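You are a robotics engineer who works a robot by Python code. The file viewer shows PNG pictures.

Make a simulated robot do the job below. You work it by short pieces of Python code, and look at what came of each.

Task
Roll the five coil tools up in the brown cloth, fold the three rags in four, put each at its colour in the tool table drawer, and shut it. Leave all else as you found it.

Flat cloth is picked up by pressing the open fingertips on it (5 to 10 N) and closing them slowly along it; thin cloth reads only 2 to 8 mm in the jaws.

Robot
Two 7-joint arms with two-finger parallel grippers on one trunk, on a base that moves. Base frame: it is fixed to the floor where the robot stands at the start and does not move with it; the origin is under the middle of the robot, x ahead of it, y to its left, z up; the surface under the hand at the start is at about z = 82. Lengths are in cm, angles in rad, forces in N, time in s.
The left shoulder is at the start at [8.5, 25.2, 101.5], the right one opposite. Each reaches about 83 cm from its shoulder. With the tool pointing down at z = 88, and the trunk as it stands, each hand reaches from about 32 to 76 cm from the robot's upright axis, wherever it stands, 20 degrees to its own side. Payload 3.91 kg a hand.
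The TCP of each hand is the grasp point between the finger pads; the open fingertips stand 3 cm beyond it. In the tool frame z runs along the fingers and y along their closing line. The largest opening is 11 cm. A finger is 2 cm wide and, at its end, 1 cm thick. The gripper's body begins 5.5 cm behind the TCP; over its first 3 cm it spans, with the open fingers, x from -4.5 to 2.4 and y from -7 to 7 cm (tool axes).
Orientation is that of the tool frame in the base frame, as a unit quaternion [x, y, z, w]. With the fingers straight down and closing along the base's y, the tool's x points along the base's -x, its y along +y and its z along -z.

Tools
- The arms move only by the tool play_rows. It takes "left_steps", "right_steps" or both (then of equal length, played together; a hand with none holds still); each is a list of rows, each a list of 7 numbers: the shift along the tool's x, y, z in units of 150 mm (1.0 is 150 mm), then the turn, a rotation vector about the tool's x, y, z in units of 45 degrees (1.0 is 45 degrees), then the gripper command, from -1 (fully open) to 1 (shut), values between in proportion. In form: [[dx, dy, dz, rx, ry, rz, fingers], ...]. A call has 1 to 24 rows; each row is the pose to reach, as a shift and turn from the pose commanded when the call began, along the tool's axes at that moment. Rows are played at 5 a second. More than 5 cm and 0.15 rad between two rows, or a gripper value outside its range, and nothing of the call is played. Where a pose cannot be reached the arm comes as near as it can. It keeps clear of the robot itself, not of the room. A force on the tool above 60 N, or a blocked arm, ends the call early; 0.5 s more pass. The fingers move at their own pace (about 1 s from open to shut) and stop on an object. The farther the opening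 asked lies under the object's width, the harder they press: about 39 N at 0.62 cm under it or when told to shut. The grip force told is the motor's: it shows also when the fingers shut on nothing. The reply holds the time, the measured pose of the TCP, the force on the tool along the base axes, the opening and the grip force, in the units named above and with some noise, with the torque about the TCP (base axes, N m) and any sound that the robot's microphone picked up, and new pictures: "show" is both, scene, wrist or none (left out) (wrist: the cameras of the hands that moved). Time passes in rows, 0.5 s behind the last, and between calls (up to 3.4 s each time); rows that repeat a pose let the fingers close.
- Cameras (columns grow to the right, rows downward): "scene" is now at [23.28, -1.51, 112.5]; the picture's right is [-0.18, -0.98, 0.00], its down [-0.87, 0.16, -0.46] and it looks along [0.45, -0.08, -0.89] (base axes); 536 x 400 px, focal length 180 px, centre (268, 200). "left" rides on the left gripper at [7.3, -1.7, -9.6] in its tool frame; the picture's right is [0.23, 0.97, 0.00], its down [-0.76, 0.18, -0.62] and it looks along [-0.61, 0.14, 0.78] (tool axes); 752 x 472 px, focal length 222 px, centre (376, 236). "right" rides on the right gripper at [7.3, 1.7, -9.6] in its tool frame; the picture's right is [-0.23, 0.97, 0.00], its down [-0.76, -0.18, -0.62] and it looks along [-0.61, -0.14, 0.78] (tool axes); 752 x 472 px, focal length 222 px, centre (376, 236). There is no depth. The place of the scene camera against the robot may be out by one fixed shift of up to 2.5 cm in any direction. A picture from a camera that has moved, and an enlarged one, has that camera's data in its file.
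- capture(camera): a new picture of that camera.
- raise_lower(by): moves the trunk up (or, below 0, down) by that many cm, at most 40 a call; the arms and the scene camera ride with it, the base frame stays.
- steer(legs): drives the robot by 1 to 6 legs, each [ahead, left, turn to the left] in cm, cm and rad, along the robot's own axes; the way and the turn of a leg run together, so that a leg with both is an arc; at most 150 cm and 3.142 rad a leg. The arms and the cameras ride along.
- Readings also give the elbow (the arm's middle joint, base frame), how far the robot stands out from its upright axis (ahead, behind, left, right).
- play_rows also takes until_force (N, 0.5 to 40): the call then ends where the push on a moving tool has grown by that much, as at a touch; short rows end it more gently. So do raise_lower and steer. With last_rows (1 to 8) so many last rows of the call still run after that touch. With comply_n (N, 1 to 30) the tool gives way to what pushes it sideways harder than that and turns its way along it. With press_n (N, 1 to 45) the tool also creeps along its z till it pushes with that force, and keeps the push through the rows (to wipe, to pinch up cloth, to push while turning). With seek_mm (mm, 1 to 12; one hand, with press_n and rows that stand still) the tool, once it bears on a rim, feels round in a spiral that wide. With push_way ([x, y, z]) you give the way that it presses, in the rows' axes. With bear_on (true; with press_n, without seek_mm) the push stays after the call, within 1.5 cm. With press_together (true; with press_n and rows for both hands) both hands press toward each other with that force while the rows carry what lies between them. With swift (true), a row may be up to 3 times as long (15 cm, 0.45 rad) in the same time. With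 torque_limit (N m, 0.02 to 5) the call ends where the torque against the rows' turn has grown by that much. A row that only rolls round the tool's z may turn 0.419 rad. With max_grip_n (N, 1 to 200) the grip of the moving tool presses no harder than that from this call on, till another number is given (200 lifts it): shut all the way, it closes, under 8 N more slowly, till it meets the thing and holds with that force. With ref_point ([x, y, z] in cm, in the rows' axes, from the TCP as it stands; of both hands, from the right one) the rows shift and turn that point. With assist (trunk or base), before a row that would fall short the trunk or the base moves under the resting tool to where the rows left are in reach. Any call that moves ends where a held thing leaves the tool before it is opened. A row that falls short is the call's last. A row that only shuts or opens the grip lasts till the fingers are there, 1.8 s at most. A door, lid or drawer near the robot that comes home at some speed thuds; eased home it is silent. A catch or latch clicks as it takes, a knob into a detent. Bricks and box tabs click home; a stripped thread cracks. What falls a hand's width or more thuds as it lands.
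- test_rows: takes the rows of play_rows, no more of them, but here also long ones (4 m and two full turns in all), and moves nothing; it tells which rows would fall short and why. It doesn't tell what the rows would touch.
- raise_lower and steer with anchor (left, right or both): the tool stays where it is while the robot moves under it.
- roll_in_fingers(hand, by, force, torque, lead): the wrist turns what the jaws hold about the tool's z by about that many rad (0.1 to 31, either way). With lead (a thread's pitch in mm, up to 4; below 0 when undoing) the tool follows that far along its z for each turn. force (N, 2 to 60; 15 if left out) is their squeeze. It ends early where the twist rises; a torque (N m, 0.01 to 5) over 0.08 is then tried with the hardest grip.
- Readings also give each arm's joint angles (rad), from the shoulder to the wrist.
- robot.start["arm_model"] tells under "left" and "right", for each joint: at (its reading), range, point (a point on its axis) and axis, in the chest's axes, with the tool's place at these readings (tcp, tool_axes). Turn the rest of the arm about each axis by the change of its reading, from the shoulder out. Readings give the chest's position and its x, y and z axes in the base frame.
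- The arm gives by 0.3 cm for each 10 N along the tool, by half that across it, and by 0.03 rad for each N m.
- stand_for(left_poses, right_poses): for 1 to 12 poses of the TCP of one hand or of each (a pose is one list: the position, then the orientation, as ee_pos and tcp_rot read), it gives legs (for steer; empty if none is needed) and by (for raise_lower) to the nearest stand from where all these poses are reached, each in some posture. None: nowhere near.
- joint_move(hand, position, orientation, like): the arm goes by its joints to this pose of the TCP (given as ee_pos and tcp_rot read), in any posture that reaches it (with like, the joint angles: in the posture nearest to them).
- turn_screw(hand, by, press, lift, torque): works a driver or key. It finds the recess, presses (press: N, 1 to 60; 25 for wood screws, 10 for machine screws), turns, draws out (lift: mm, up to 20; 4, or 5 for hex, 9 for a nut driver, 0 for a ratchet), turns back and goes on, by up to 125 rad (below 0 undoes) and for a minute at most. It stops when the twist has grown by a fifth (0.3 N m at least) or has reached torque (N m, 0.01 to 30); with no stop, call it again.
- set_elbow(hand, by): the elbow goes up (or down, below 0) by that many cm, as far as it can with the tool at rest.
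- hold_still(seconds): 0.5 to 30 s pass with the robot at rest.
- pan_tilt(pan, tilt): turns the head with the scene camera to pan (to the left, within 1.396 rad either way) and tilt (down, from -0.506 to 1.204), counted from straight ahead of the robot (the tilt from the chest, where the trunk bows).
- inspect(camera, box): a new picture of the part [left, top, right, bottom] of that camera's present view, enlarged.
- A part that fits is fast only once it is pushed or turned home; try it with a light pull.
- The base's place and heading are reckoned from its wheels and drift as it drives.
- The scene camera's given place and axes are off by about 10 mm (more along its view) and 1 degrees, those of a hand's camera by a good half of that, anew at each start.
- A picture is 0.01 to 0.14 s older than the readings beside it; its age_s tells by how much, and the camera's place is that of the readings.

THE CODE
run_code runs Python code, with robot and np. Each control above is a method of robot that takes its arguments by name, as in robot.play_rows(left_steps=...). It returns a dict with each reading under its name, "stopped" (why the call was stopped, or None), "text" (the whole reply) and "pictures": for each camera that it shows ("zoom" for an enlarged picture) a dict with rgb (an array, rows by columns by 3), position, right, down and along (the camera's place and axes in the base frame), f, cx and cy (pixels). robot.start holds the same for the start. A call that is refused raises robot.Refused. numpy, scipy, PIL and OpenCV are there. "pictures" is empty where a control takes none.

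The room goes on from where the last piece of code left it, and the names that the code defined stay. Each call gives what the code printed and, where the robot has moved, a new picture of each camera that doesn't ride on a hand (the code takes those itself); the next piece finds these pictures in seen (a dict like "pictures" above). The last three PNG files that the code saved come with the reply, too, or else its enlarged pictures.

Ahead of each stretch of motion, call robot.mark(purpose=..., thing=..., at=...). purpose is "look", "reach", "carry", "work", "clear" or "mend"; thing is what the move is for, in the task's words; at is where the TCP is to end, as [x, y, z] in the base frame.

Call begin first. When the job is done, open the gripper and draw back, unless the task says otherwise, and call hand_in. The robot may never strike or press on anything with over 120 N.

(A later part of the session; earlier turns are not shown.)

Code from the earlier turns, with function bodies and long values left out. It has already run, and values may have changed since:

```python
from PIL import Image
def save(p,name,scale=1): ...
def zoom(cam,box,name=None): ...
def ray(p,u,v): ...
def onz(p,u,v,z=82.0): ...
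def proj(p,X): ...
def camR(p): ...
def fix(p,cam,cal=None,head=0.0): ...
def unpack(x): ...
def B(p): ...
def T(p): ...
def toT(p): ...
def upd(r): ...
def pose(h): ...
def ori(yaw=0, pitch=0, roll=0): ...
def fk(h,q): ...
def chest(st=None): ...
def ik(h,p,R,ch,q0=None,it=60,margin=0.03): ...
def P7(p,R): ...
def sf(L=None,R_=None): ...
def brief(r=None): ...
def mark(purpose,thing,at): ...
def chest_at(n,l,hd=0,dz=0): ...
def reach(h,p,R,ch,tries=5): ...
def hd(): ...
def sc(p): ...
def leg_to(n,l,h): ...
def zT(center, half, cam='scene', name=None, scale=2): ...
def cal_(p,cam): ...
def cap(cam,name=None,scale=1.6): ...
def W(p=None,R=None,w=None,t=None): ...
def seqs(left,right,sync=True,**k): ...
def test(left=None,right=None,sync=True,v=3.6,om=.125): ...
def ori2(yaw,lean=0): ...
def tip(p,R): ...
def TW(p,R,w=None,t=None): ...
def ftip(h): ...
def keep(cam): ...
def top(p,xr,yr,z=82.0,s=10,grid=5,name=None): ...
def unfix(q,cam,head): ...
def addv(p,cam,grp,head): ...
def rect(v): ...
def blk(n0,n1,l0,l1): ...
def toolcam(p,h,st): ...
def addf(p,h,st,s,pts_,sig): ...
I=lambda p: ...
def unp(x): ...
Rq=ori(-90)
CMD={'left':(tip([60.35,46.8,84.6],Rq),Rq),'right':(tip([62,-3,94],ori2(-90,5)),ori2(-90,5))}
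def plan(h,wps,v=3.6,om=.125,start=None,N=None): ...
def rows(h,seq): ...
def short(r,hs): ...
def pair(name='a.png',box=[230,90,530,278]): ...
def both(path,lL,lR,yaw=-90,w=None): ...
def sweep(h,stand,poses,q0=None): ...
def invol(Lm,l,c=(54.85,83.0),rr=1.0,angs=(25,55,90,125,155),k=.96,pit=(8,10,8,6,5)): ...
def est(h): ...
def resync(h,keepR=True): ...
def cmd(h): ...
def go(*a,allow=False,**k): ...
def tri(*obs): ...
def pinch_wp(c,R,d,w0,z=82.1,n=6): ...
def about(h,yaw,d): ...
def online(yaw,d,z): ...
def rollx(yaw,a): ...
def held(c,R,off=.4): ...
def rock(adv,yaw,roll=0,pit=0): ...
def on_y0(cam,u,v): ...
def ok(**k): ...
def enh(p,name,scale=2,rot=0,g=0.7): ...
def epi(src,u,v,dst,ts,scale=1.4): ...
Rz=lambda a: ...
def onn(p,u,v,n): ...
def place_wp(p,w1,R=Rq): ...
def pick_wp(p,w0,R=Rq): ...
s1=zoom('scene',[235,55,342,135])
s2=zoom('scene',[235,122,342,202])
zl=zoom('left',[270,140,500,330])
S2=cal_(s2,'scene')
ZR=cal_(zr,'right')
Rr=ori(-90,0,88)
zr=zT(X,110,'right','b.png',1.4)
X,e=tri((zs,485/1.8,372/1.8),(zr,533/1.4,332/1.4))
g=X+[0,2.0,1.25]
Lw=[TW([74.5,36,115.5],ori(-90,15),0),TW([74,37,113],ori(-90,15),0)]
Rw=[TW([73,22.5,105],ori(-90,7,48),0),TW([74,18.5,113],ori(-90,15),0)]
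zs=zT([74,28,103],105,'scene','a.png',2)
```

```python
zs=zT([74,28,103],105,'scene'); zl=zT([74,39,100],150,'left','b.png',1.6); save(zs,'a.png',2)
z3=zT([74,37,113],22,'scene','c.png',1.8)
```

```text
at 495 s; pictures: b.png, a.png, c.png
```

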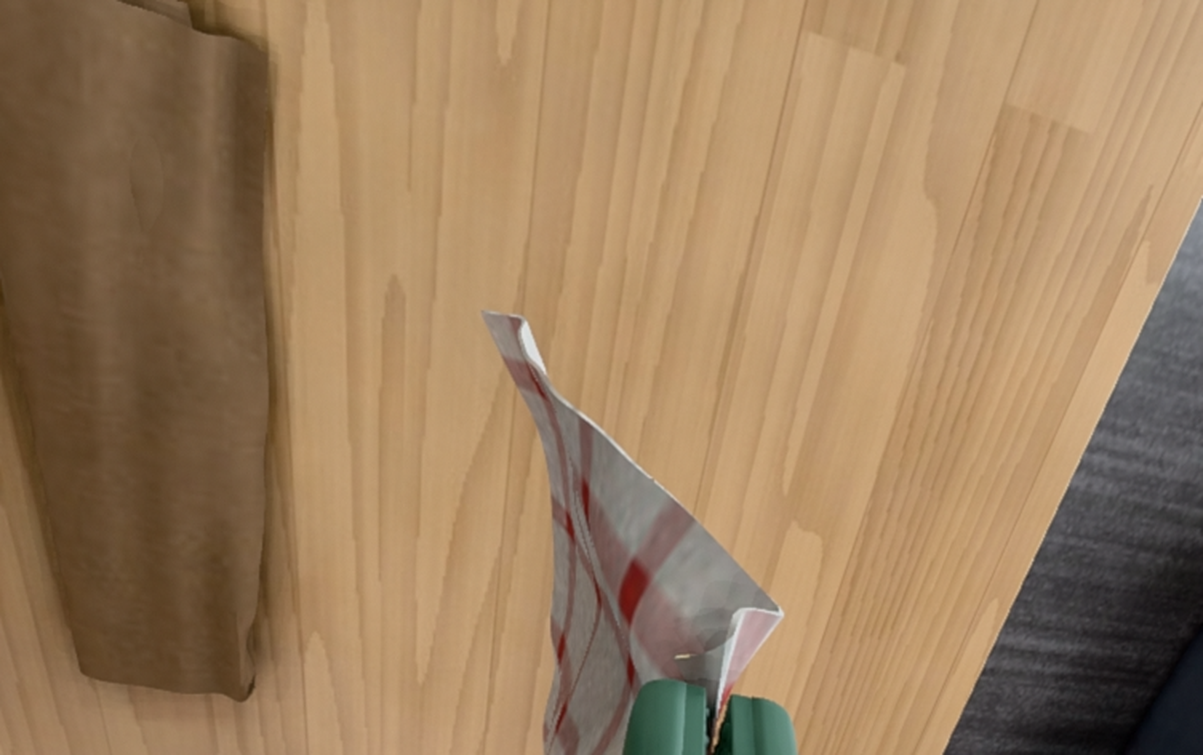

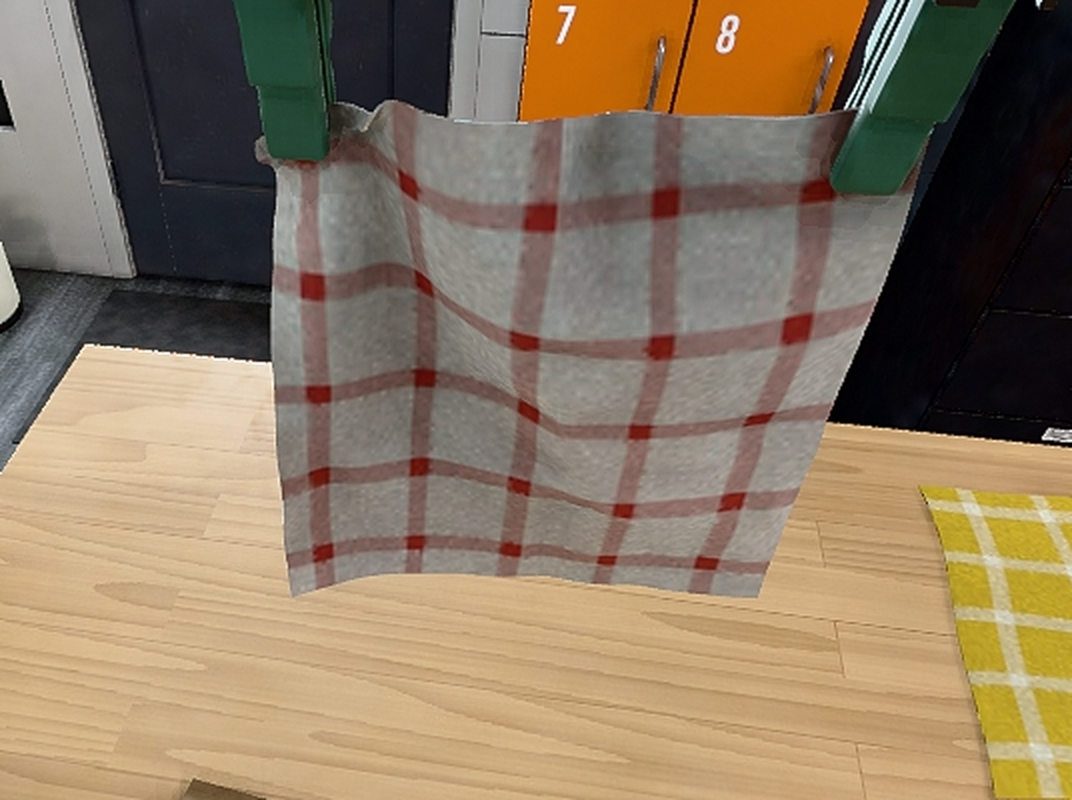

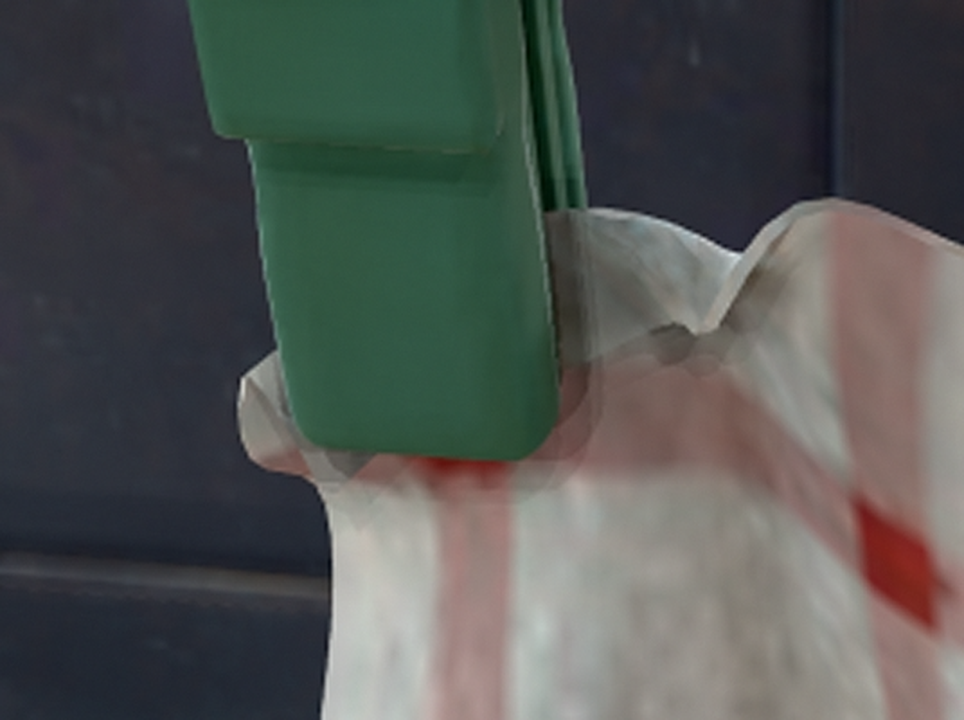

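```python
print('BL',tri((zs,291/2,597/2),(zl,482/1.6,311/1.6)))
for nm,(u,v) in dict(BL=(291,597),BR=(758,597),x11=(310,163),x15=(817,191),x21=(314,286),x25=(796,327),x51=(322,552),x55=(707,564)).items(): print(nm,np.round(onn(zs,u/2,v/2,74.2),1))
print(ftip('left'),ftip('right'))
s=cap('scene'); top(s,(34,104),(-32,30),s=12,name='a.png');
```

```text
BL (array([71.56, 38.59, 91.32]), np.float64(0.24785847290919377))
BL [74.2 39.7 87.9]
BR [74.2 15.8 92.5]
x11 [ 74.2  37.1 112. ]
x15 [ 74.2  20.  112.3]
x21 [ 74.2  37.2 107.3]
x25 [ 74.2  19.  107.3]
x51 [74.2 37.7 91.9]
x55 [74.2 18.8 94.3]
[ 74.09  36.85 112.79] [ 74.47  18.43 112.97]
at 495 s; pictures: a.png
```

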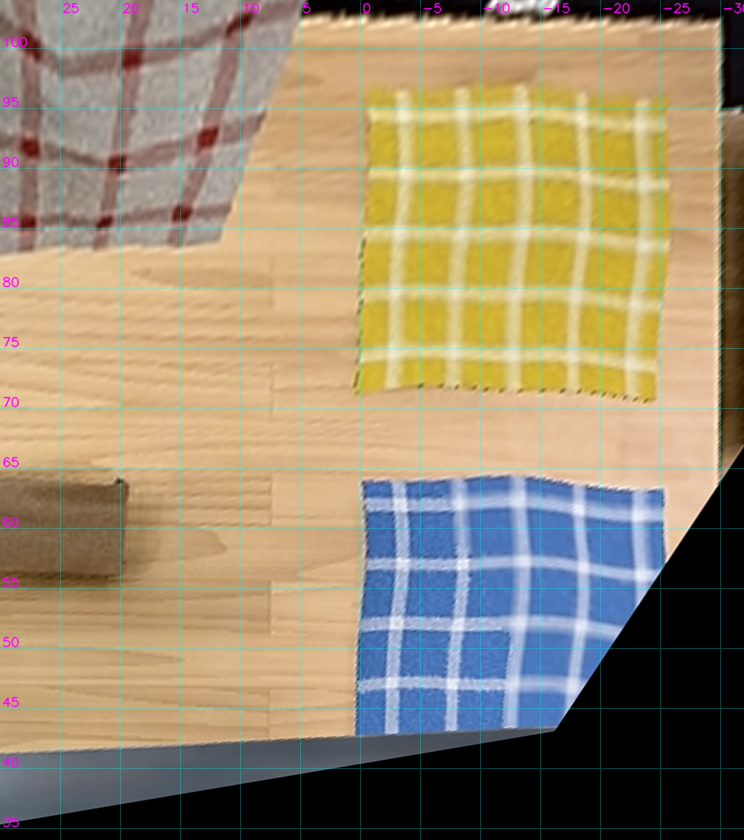

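```python
mark('carry','white rag',[53,26,116])
r=upd(robot.steer(legs=[leg_to(0.5,17,0)])); CMD.clear(); brief(r)
lL,lR=26.0,5.3
path=[(54.8,108,5,0),(54,104.6,0,0),(49.5,102.6,-3,0),(41,97,-8,0),(33,91,-12,0)]
k=both(path,lL,lR); test(**k)
path2=[(54.8,108,5,0),(33,91,-12,0),(38,91.5,-15,0),(45,88,-22,0),(48.5,84,-28,0)]
k2=both(path2,lL,lR); test(**k2)
s=cap('scene'); top(s,(32,70),(-30,50),s=12,name='a.png');
```

```text
l p [ 52.12  24.77 115.91] z [ 0.25 -0.02 -0.97] y [ 0.97 -0.06  0.26] w 0.24 g 27.8 F [-0.2 -0.7 -0.4] q [ 2.4   0.4  -1.42  1.62  1.68 -1.74 -0.38] el [ 37.  53. 125.]
r p [ 51.2    6.37 115.98] z [ 0.25 -0.01 -0.97] y [ 0.97 -0.06  0.25] w 0.18 g 38.6 F [ 0.6 -0.2 -0.2] q [ 2.7   0.47 -1.79  1.69 -1.23  1.51 -0.35] el [ 32. -21. 132.]
t 497.4 base [ 0.4 17.4] -0.5 chest [  5.2  17.4 114.2] [ 0.82 -0.34 -0.45] [-39.7, 11.7]
10 rows: every row is in reach
15 rows: every row is in reach
at 498 s; pictures: scene, a.png
```

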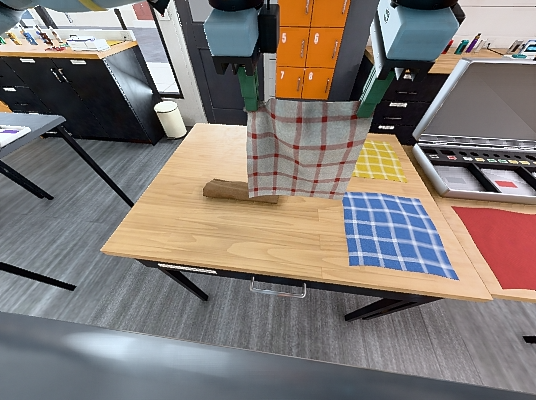

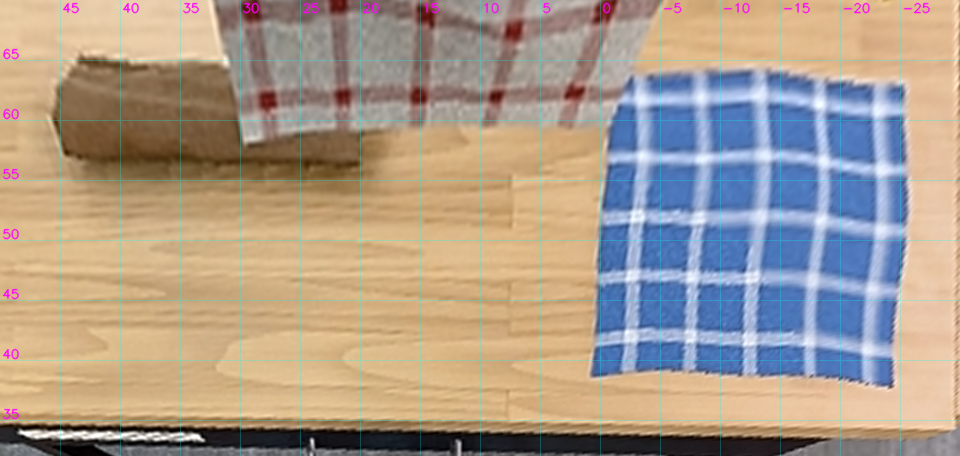

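```python
mark('work','white rag',[33.5,26,94])
path=[(55.5,108.5,5,0),(54.8,104.8,0,0),(50,102.6,-3,0),(41.5,97,-8,0),(33.5,91,-12,0)]
r=go(**both(path,lL,lR),v=2.2)
zs=zT([45,16,83],105,'scene','b.png',1.8); top(zs,(32,60),(-2,34),s=26,grid=2,name='a.png'); pl=cap('left','l.png')
```

```text
l tip [33.67 25.88 90.71] z [-0.2  -0.   -0.98] w 0.24 g 27.9 F [ 0.5 -1.   0.5] q [ 2.01  0.54 -1.57  2.17  1.74 -1.56  0.07] el [ 37.  57. 112.]
r tip [33.49  5.16 91.08] z [-0.2  -0.   -0.98] w 0.18 g 38.6 F [0.1 0.4 0.2] q [ 2.37  0.59 -1.95  2.22 -1.25  1.27 -0.08] el [ 35. -24. 122.]
  t 501.7 rows 16 {'left': array([ 0.16, -0.12, -0.28]), 'right': array([-0.02, -0.14,  0.09])}
at 502 s; pictures: scene, b.png, a.png, l.png
```

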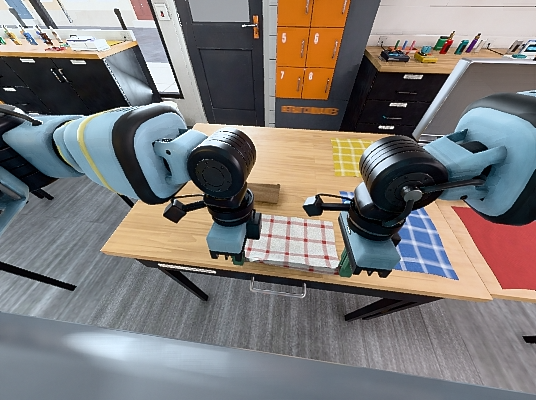

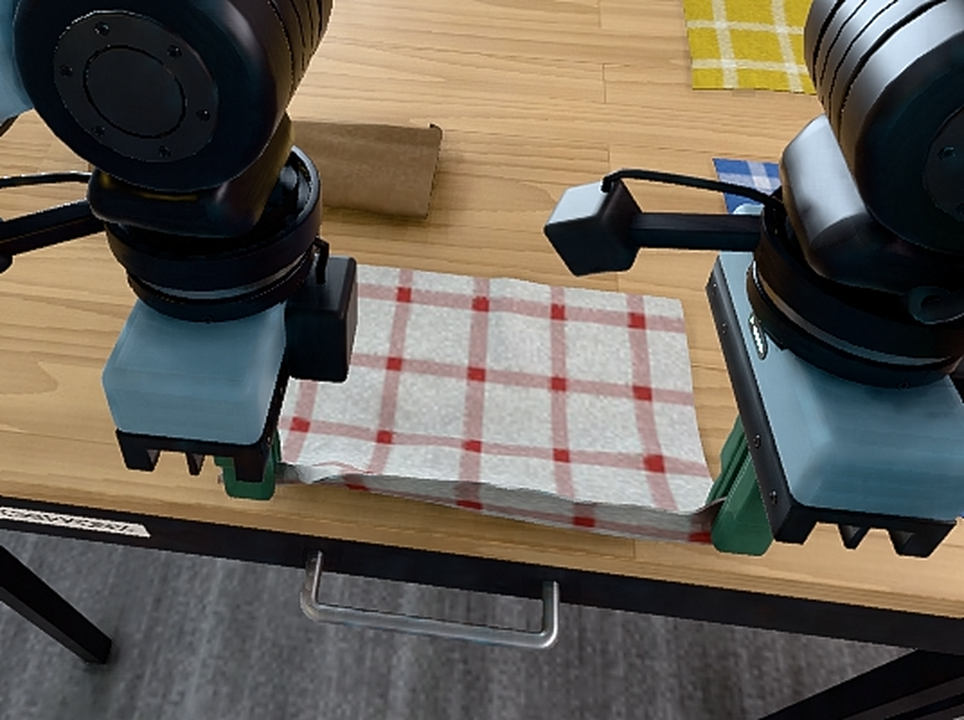

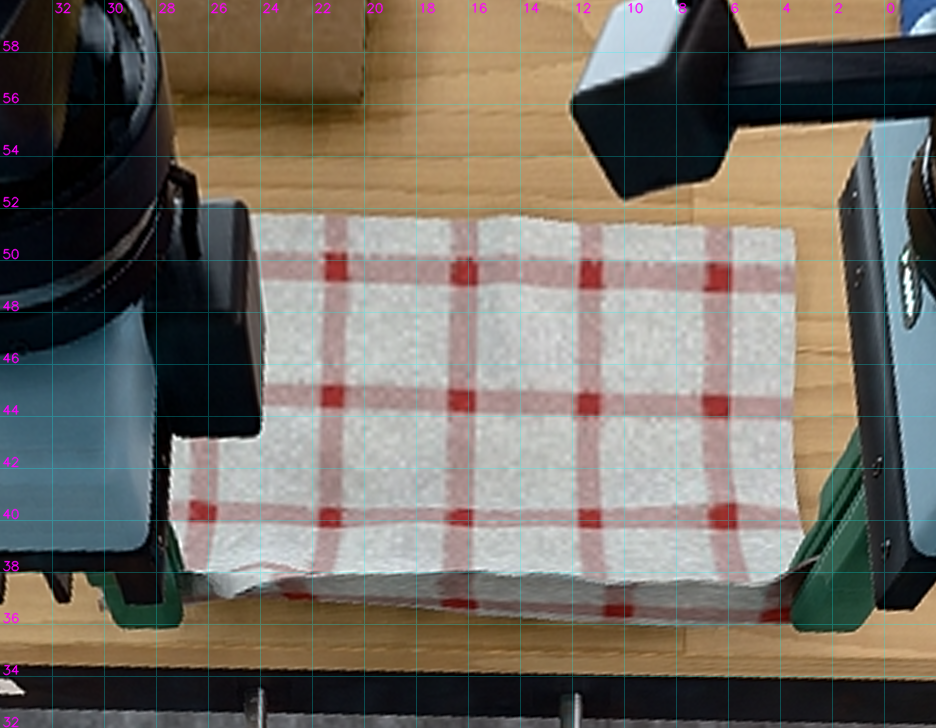

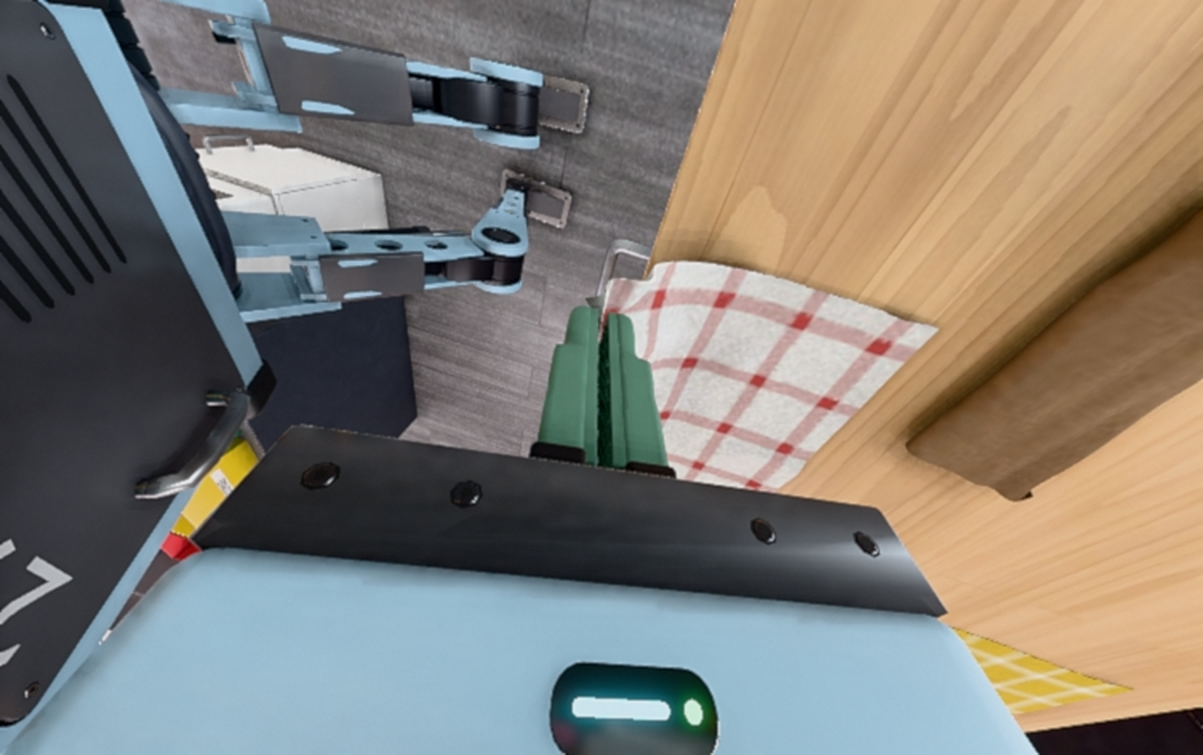

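```python
print(onz(pl,937/1.6,327/1.6,82.2),onz(pl,878/1.6,347/1.6,82.2),onz(pl,802/1.6,320/1.6,82.2))
pr=cap('right'); top(pr,(40,56),(-2,16),s=30,grid=2,name='c.png')
mark('work','white rag',[49,26,86])
path=[(38,91.3,-15,0),(43.5,88.8,-20,0),(47.5,85.5,-25,0),(48.9,83.6,-25,0)]
r=go(**both(path,26.0,5.0),v=2.0)
pl=cap('left'); pr=cap('right')
a=top(pl,(36,56),(16,34),z=82.4,s=30,grid=2); b=top(pr,(36,56),(-2,16),z=82.4,s=30,grid=2); Image.fromarray(np.hstack([a,b])).save('a.png')
zs=zT([45,16,83],85,'scene','b.png',1.8)
```

```text
[51.33 27.4  82.2 ] [49.45 25.31 82.2 ] [44.62 25.51 82.2 ]
l tip [48.99 25.93 83.38] z [-0.42 -0.   -0.91] w 0.24 g 28.0 F [-0.7 -1.7 -0.2] q [ 1.87  0.32 -1.6   1.3   1.8  -1.68 -0.58] el [ 39.  50. 108.]
r tip [49.07  4.97 83.63] z [-0.42  0.   -0.91] w 0.18 g 39.1 F [ 0.7  1.6 -0.8] q [ 2.09  0.35 -1.97  1.33 -1.08  1.48 -0.7 ] el [ 39. -16. 114.]
  t 504.2 rows 10 {'left': array([ 0.08, -0.06, -0.22]), 'right': array([ 0.17, -0.03,  0.03])}
at 504 s; pictures: scene, c.png, a.png, b.png
```

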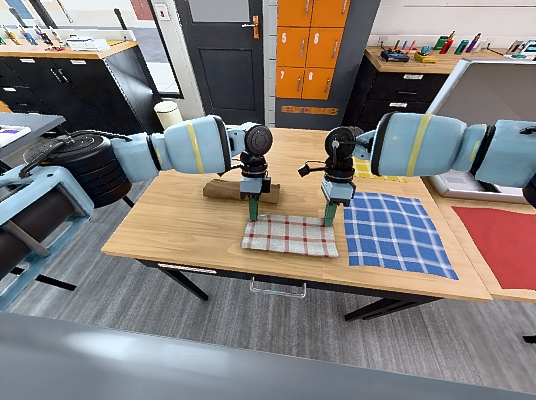

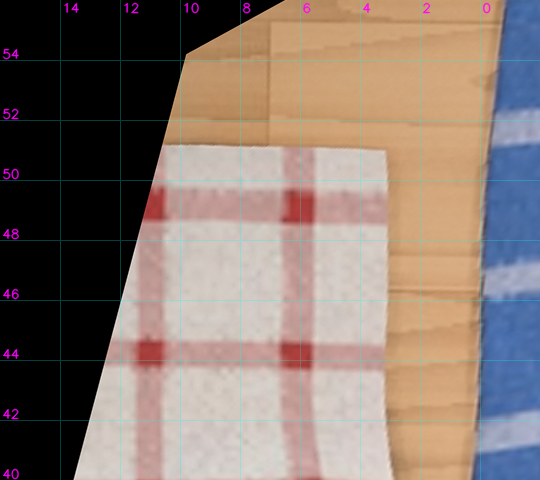

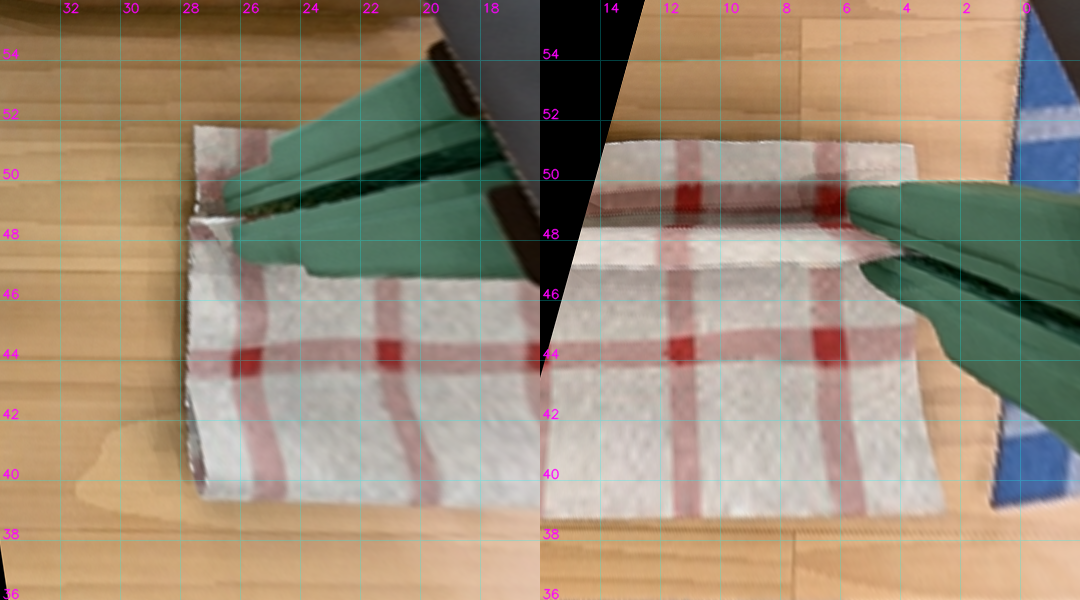

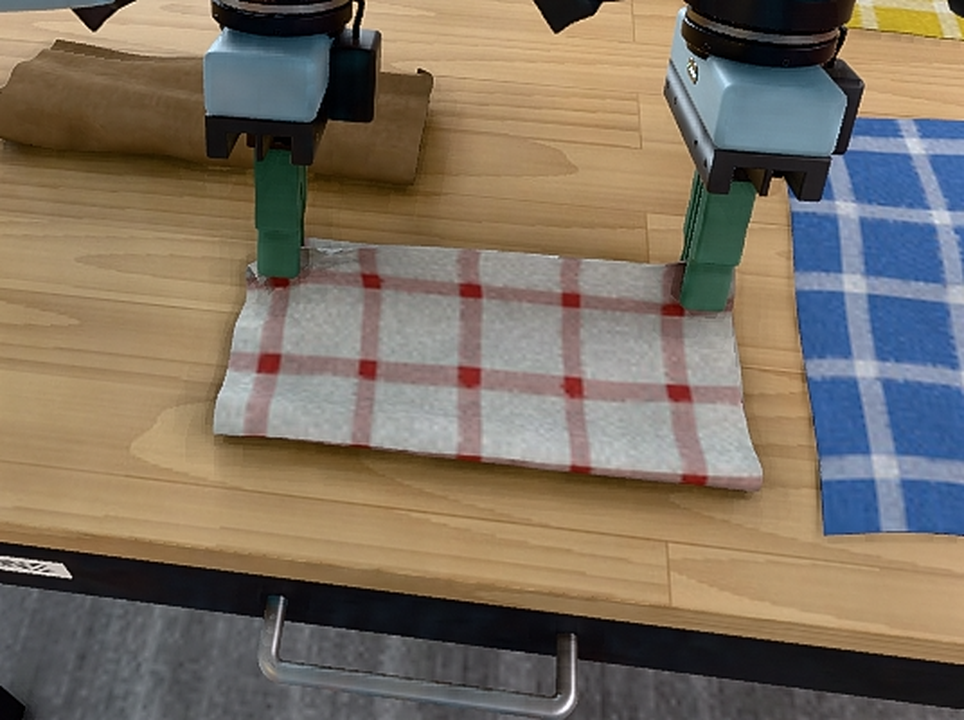

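```python
mark('clear','white rag',[54,26,90])
path=[(48.9,83.55,-32,0,2),(49.0,83.55,-32,1.5,2),(52.3,83.6,-30,1.5,4),(53,88,-15,3.0,3)]
r=go(**both(path,25.6,5.0),v=2.0)
pl=cap('left'); pr=cap('right')
a=top(pl,(36,56),(16,34),z=82.4,s=30,grid=2); b=top(pr,(36,56),(-2,16),z=82.4,s=30,grid=2); Image.fromarray(np.hstack([a,b])).save('a.png')
zs=zT([45,16,83],75,'scene','b.png',2)
```

```text
l tip [52.96 25.39 87.82] z [-0.26  0.   -0.97] w 2.98 g 0.0 F [-0.4  0.3  0.3] q [ 1.98  0.31 -1.61  1.31  1.75 -1.64 -0.57] el [ 40.  49. 111.]
r tip [53.08  4.88 88.07] z [-0.25 -0.   -0.97] w 3.03 g 0.0 F [-0.5 -0.2 -0.1] q [ 2.19  0.36 -1.94  1.36 -1.16  1.45 -0.68] el [ 39. -17. 117.]
  t 507.5 rows 11 {'left': array([-0.04, -0.21, -0.18]), 'right': array([ 0.06, -0.12,  0.07])}
at 507 s; pictures: scene, a.png, b.png
```

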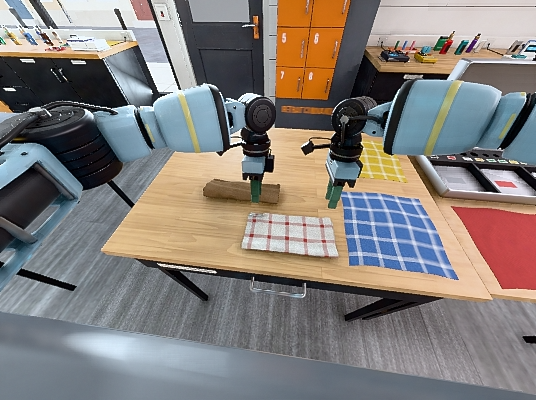

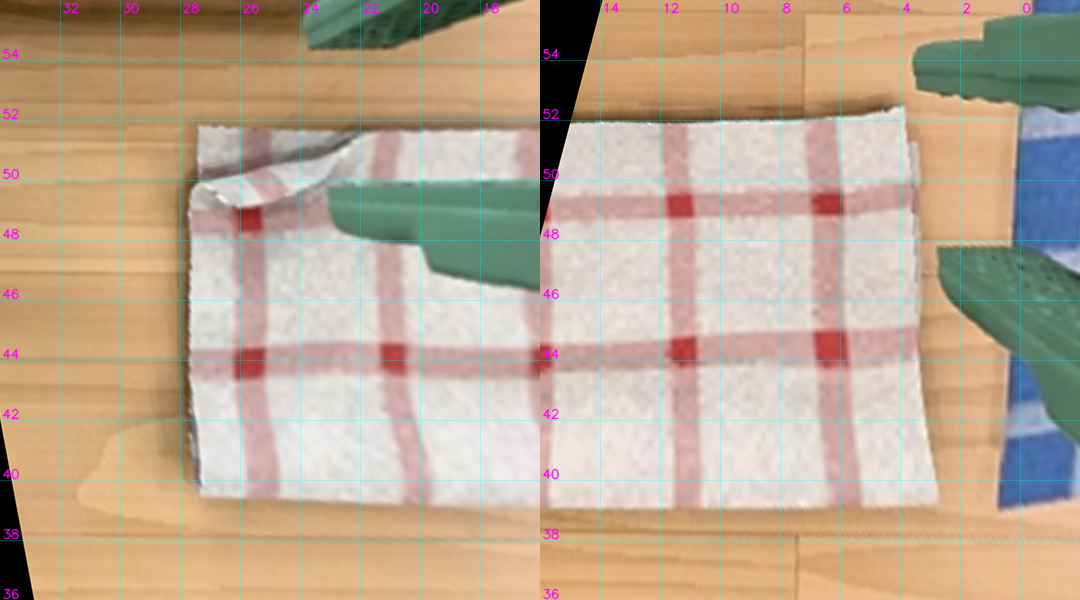

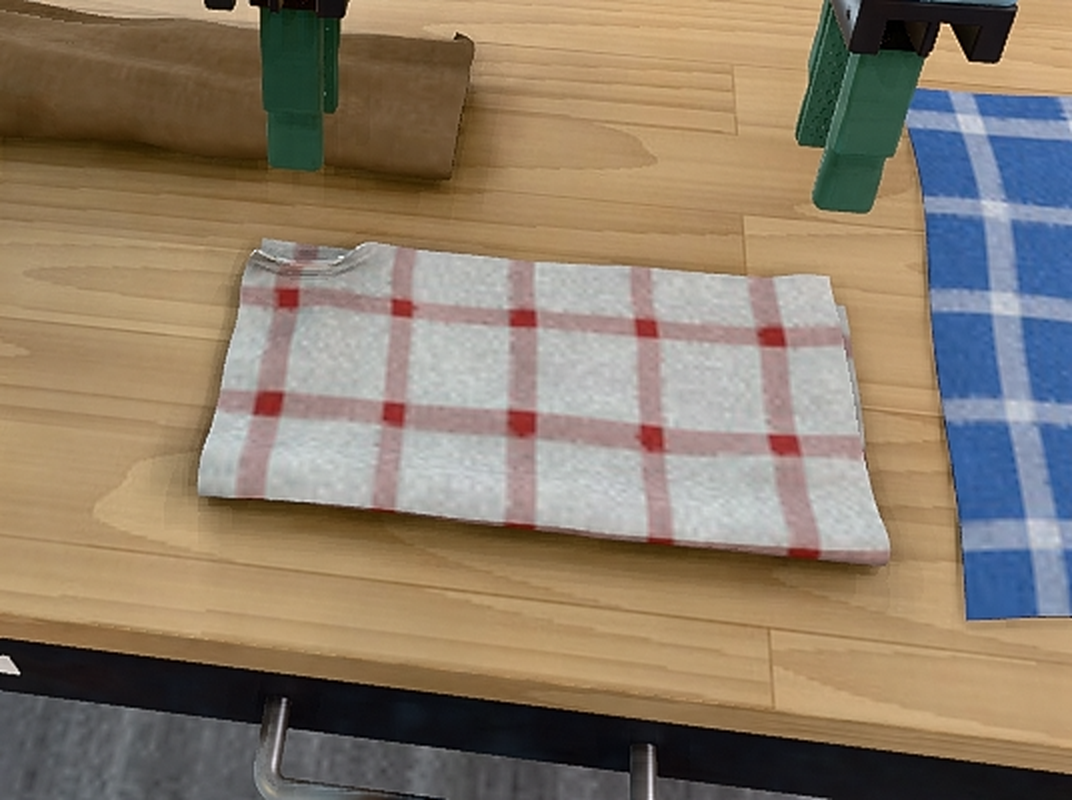

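```python
mark('work','white rag',[49.5,26.2,85.3])
R2=ori(-90,2)
r=go(left=[TW([48.5,26.2,85.5],ori(-90,-3),0.4),TW([47.5,26.3,82.9],R2,0.4,t=3)],right=[TW([50,2,92],ori(-60),3.5)],quiet=True)
r=go(left=[TW([47.5,26.3,82.4],R2,0.4,t=3),TW([49.4,26.3,82.45],R2,4.2,t=7)],press_n=3)
pl=cap('left'); zl=zT([50,26,82.4],110,'left','b.png',1.4); zs=zT([45,16,83],75,'scene','a.png',2)
```

```text
l tip [49.58 26.12 82.35] z [ 0.03  0.   -1.  ] w 4.24 g 0.7 F [-1.4  1.   2.4] q [ 1.93  0.46 -1.7   1.74  1.41 -1.41 -0.26] el [ 38.  54. 110.]
  t 511.5 rows 10 {'left': array([ 0.21, -0.18, -0.1 ])}
at 512 s; pictures: scene, b.png, a.png
```

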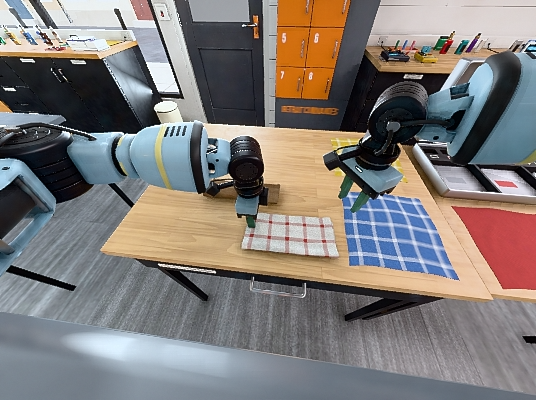

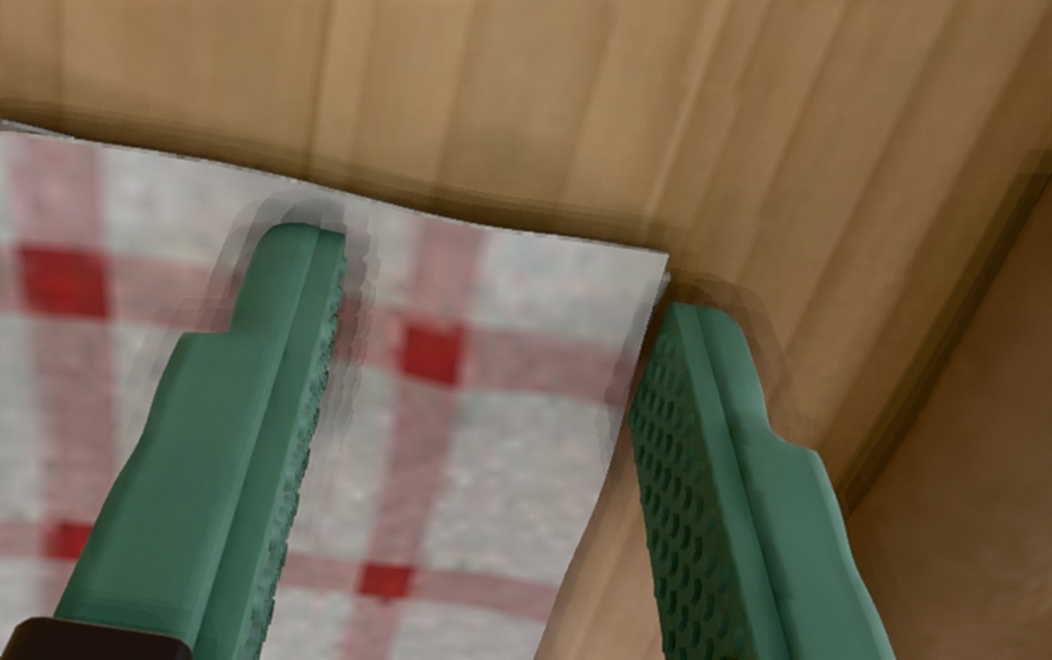

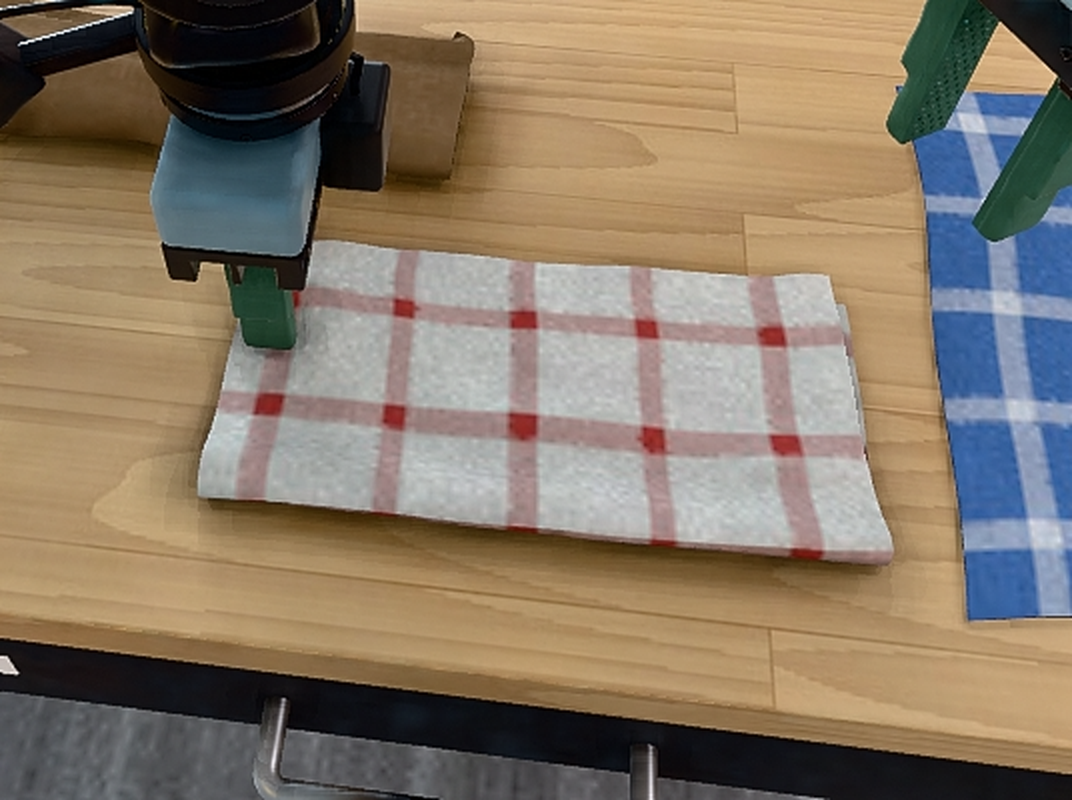

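```python
mark('reach','white rag',[46.5,5,86])
R3=ori(0,0,3)
r=go(left=[TW([49.4,26.3,85.5],Rq,4.2,t=2),TW([48,16,88],ori(-50),3.6),TW([46.5,5.1,86],R3,3.6)],right=[TW([52,-20,93],Rq,3.5)])
pl=cap('left','l.png'); top(pl,(36,56),(-2,16),z=82.3,s=34,grid=2,name='a.png');
```

```text
l tip [46.21  5.26 85.85] z [ 0.    0.05 -1.  ] w 3.63 g 0.1 F [ 0.4 -0.1  0.3] q [ 1.96 -0.16 -1.64  1.27  1.5  -1.54  1.44] el [ 39.  34. 110.]
r tip [ 52.14 -20.12  92.98] z [ 0.  0. -1.] w 3.55 g 0.1 F [-0.3 -0.3  0.2] q [ 2.42  1.03 -2.03  1.7  -1.4   1.41 -0.96] el [ 25. -35. 119.]
  t 515.2 rows 16 {'left': array([-0.31,  0.17, -0.15]), 'right': array([ 0.13, -0.13, -0.02])}
at 515 s; pictures: scene, l.png, a.png
```

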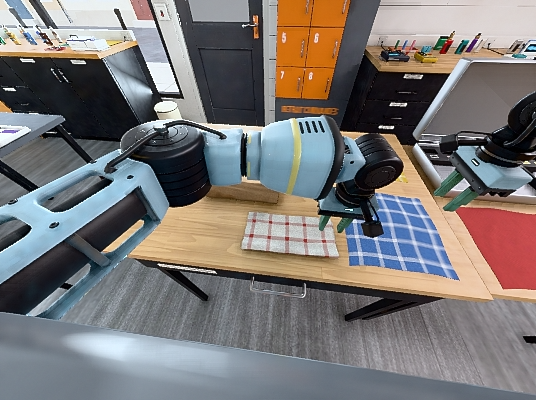

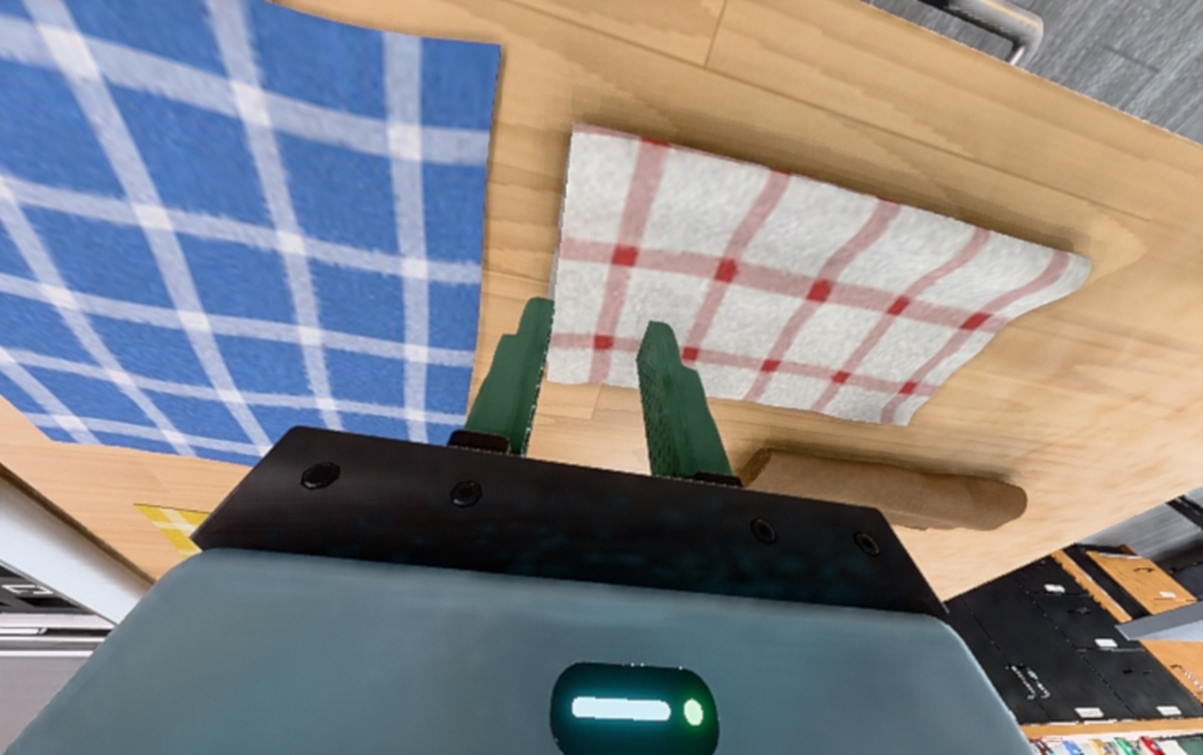

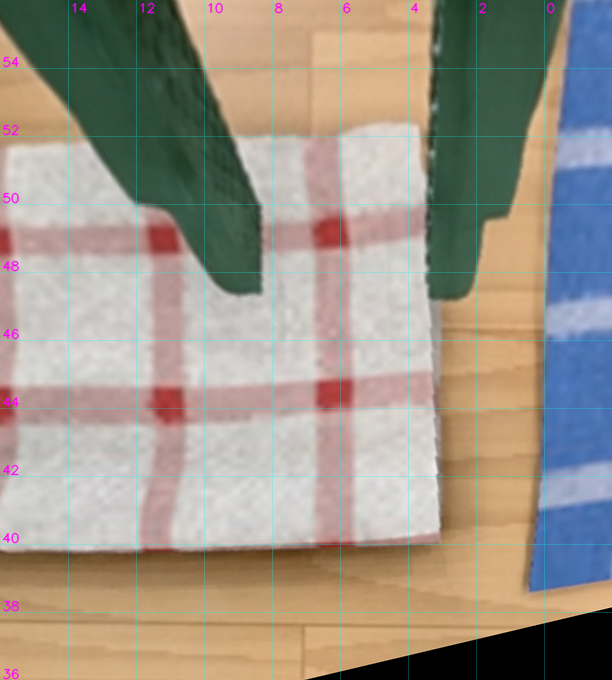

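```python
c=[46.4,4.75]
r=go(left=[TW(c+[82.9],R3,3.7)],quiet=True,v=2)
r=go(left=pinch_wp(c,R3,[0,1],3.7,z=82.25),press_n=7)
mark('work','white rag',[46.4,9,90])
p0=ftip('left'); print(p0)
r=go(left=[TW([46.3,7.3,85],ori(0),0,t=2),TW([46.2,9.5,87.6],ori(0,0,-5),0,t=2)])
pl=cap('left','l.png'); zs=zT([45,12,84],70,'scene','a.png',2)
```

```text
l tip [46.19  6.7  82.22] z [ 0.01  0.05 -1.  ] w 0.34 g 14.9 F [ 0.4 -0.5  6.1] q [ 1.89 -0.12 -1.67  1.31  1.43 -1.5   1.45] el [ 39.  35. 108.]
  t 528.1 rows 11 {'left': array([-0.25,  0.26, -0.03])}
[46.19  6.7  82.22]
l tip [46.28  9.38 87.46] z [-0.01 -0.08 -1.  ] w 0.34 g 15.3 F [ 0.6 -0.5  0.8] q [ 1.93  0.06 -1.55  1.52  1.47 -1.5   1.47] el [ 40.  41. 109.]
  t 529.4 rows 4 {'left': array([ 0.09, -0.14, -0.14])}
at 529 s; pictures: scene, l.png, a.png
```

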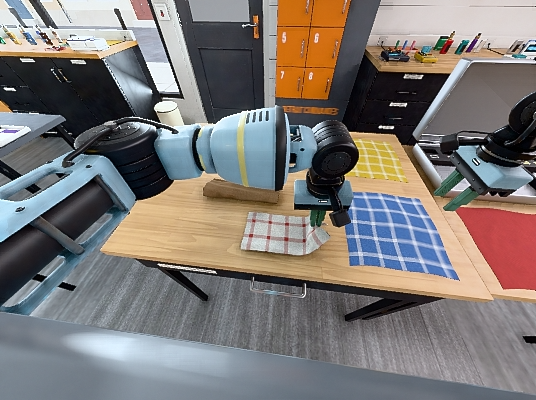

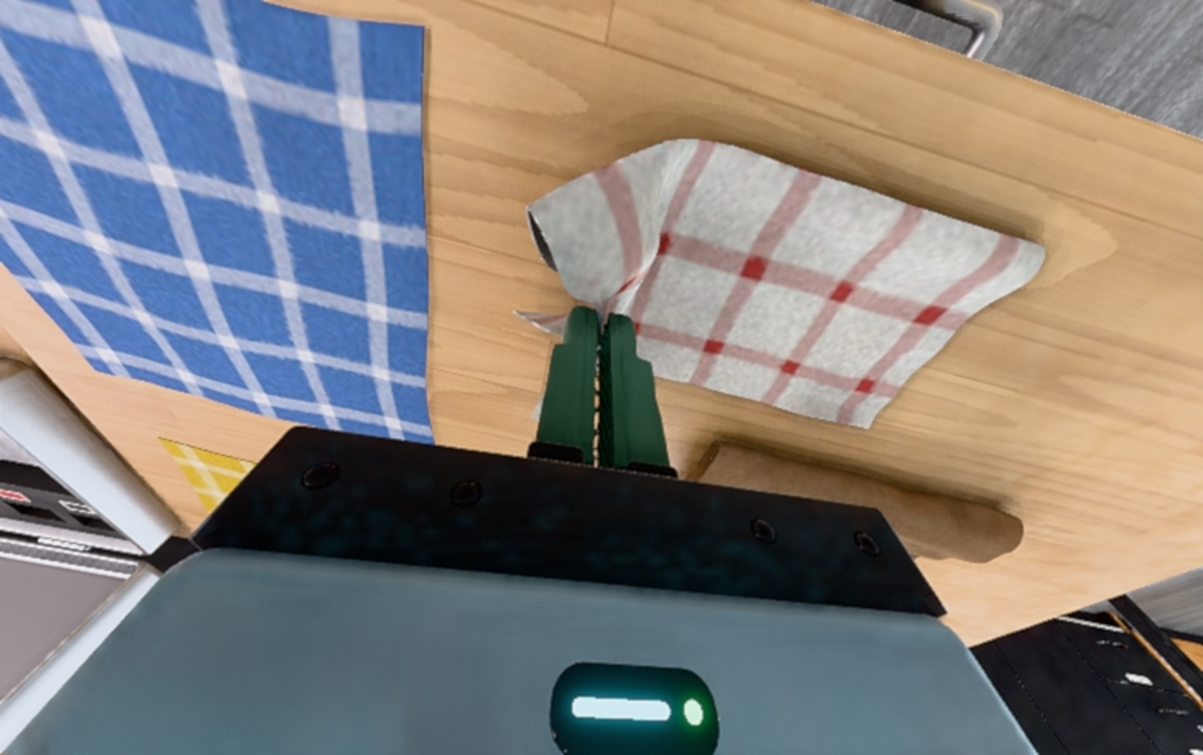

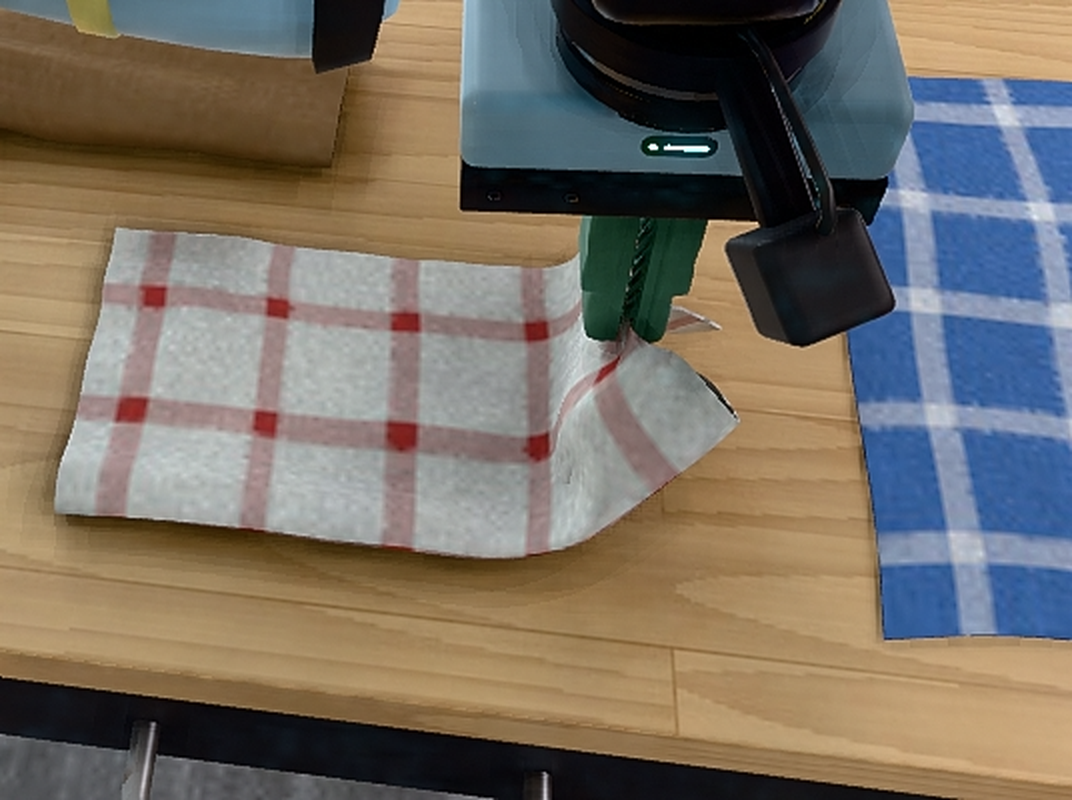

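```python
mark('work','white rag',[46.2,25,89])
r=go(left=[TW([46.2,14.5,90.0],ori(0,0,-22),0,t=3),TW([46.1,19.5,89.3],ori(0,0,-42),0,t=3),TW([46.0,22.6,87],ori(0,0,-50),0,t=2)])
pl=cap('left','l.png'); zs=zT([45,20,84],70,'scene','a.png',2)
```

```text
l tip [46.11 22.55 86.91] z [-0.   -0.76 -0.65] w 0.3 g 13.5 F [ 0.   0.  -1.3] q [ 1.5   0.82 -1.27  1.94  1.71 -0.87  0.88] el [ 29.  65. 102.]
  t 531.4 rows 8 {'left': array([ 0.12, -0.06, -0.08])}
at 532 s; pictures: scene, l.png, a.png
```

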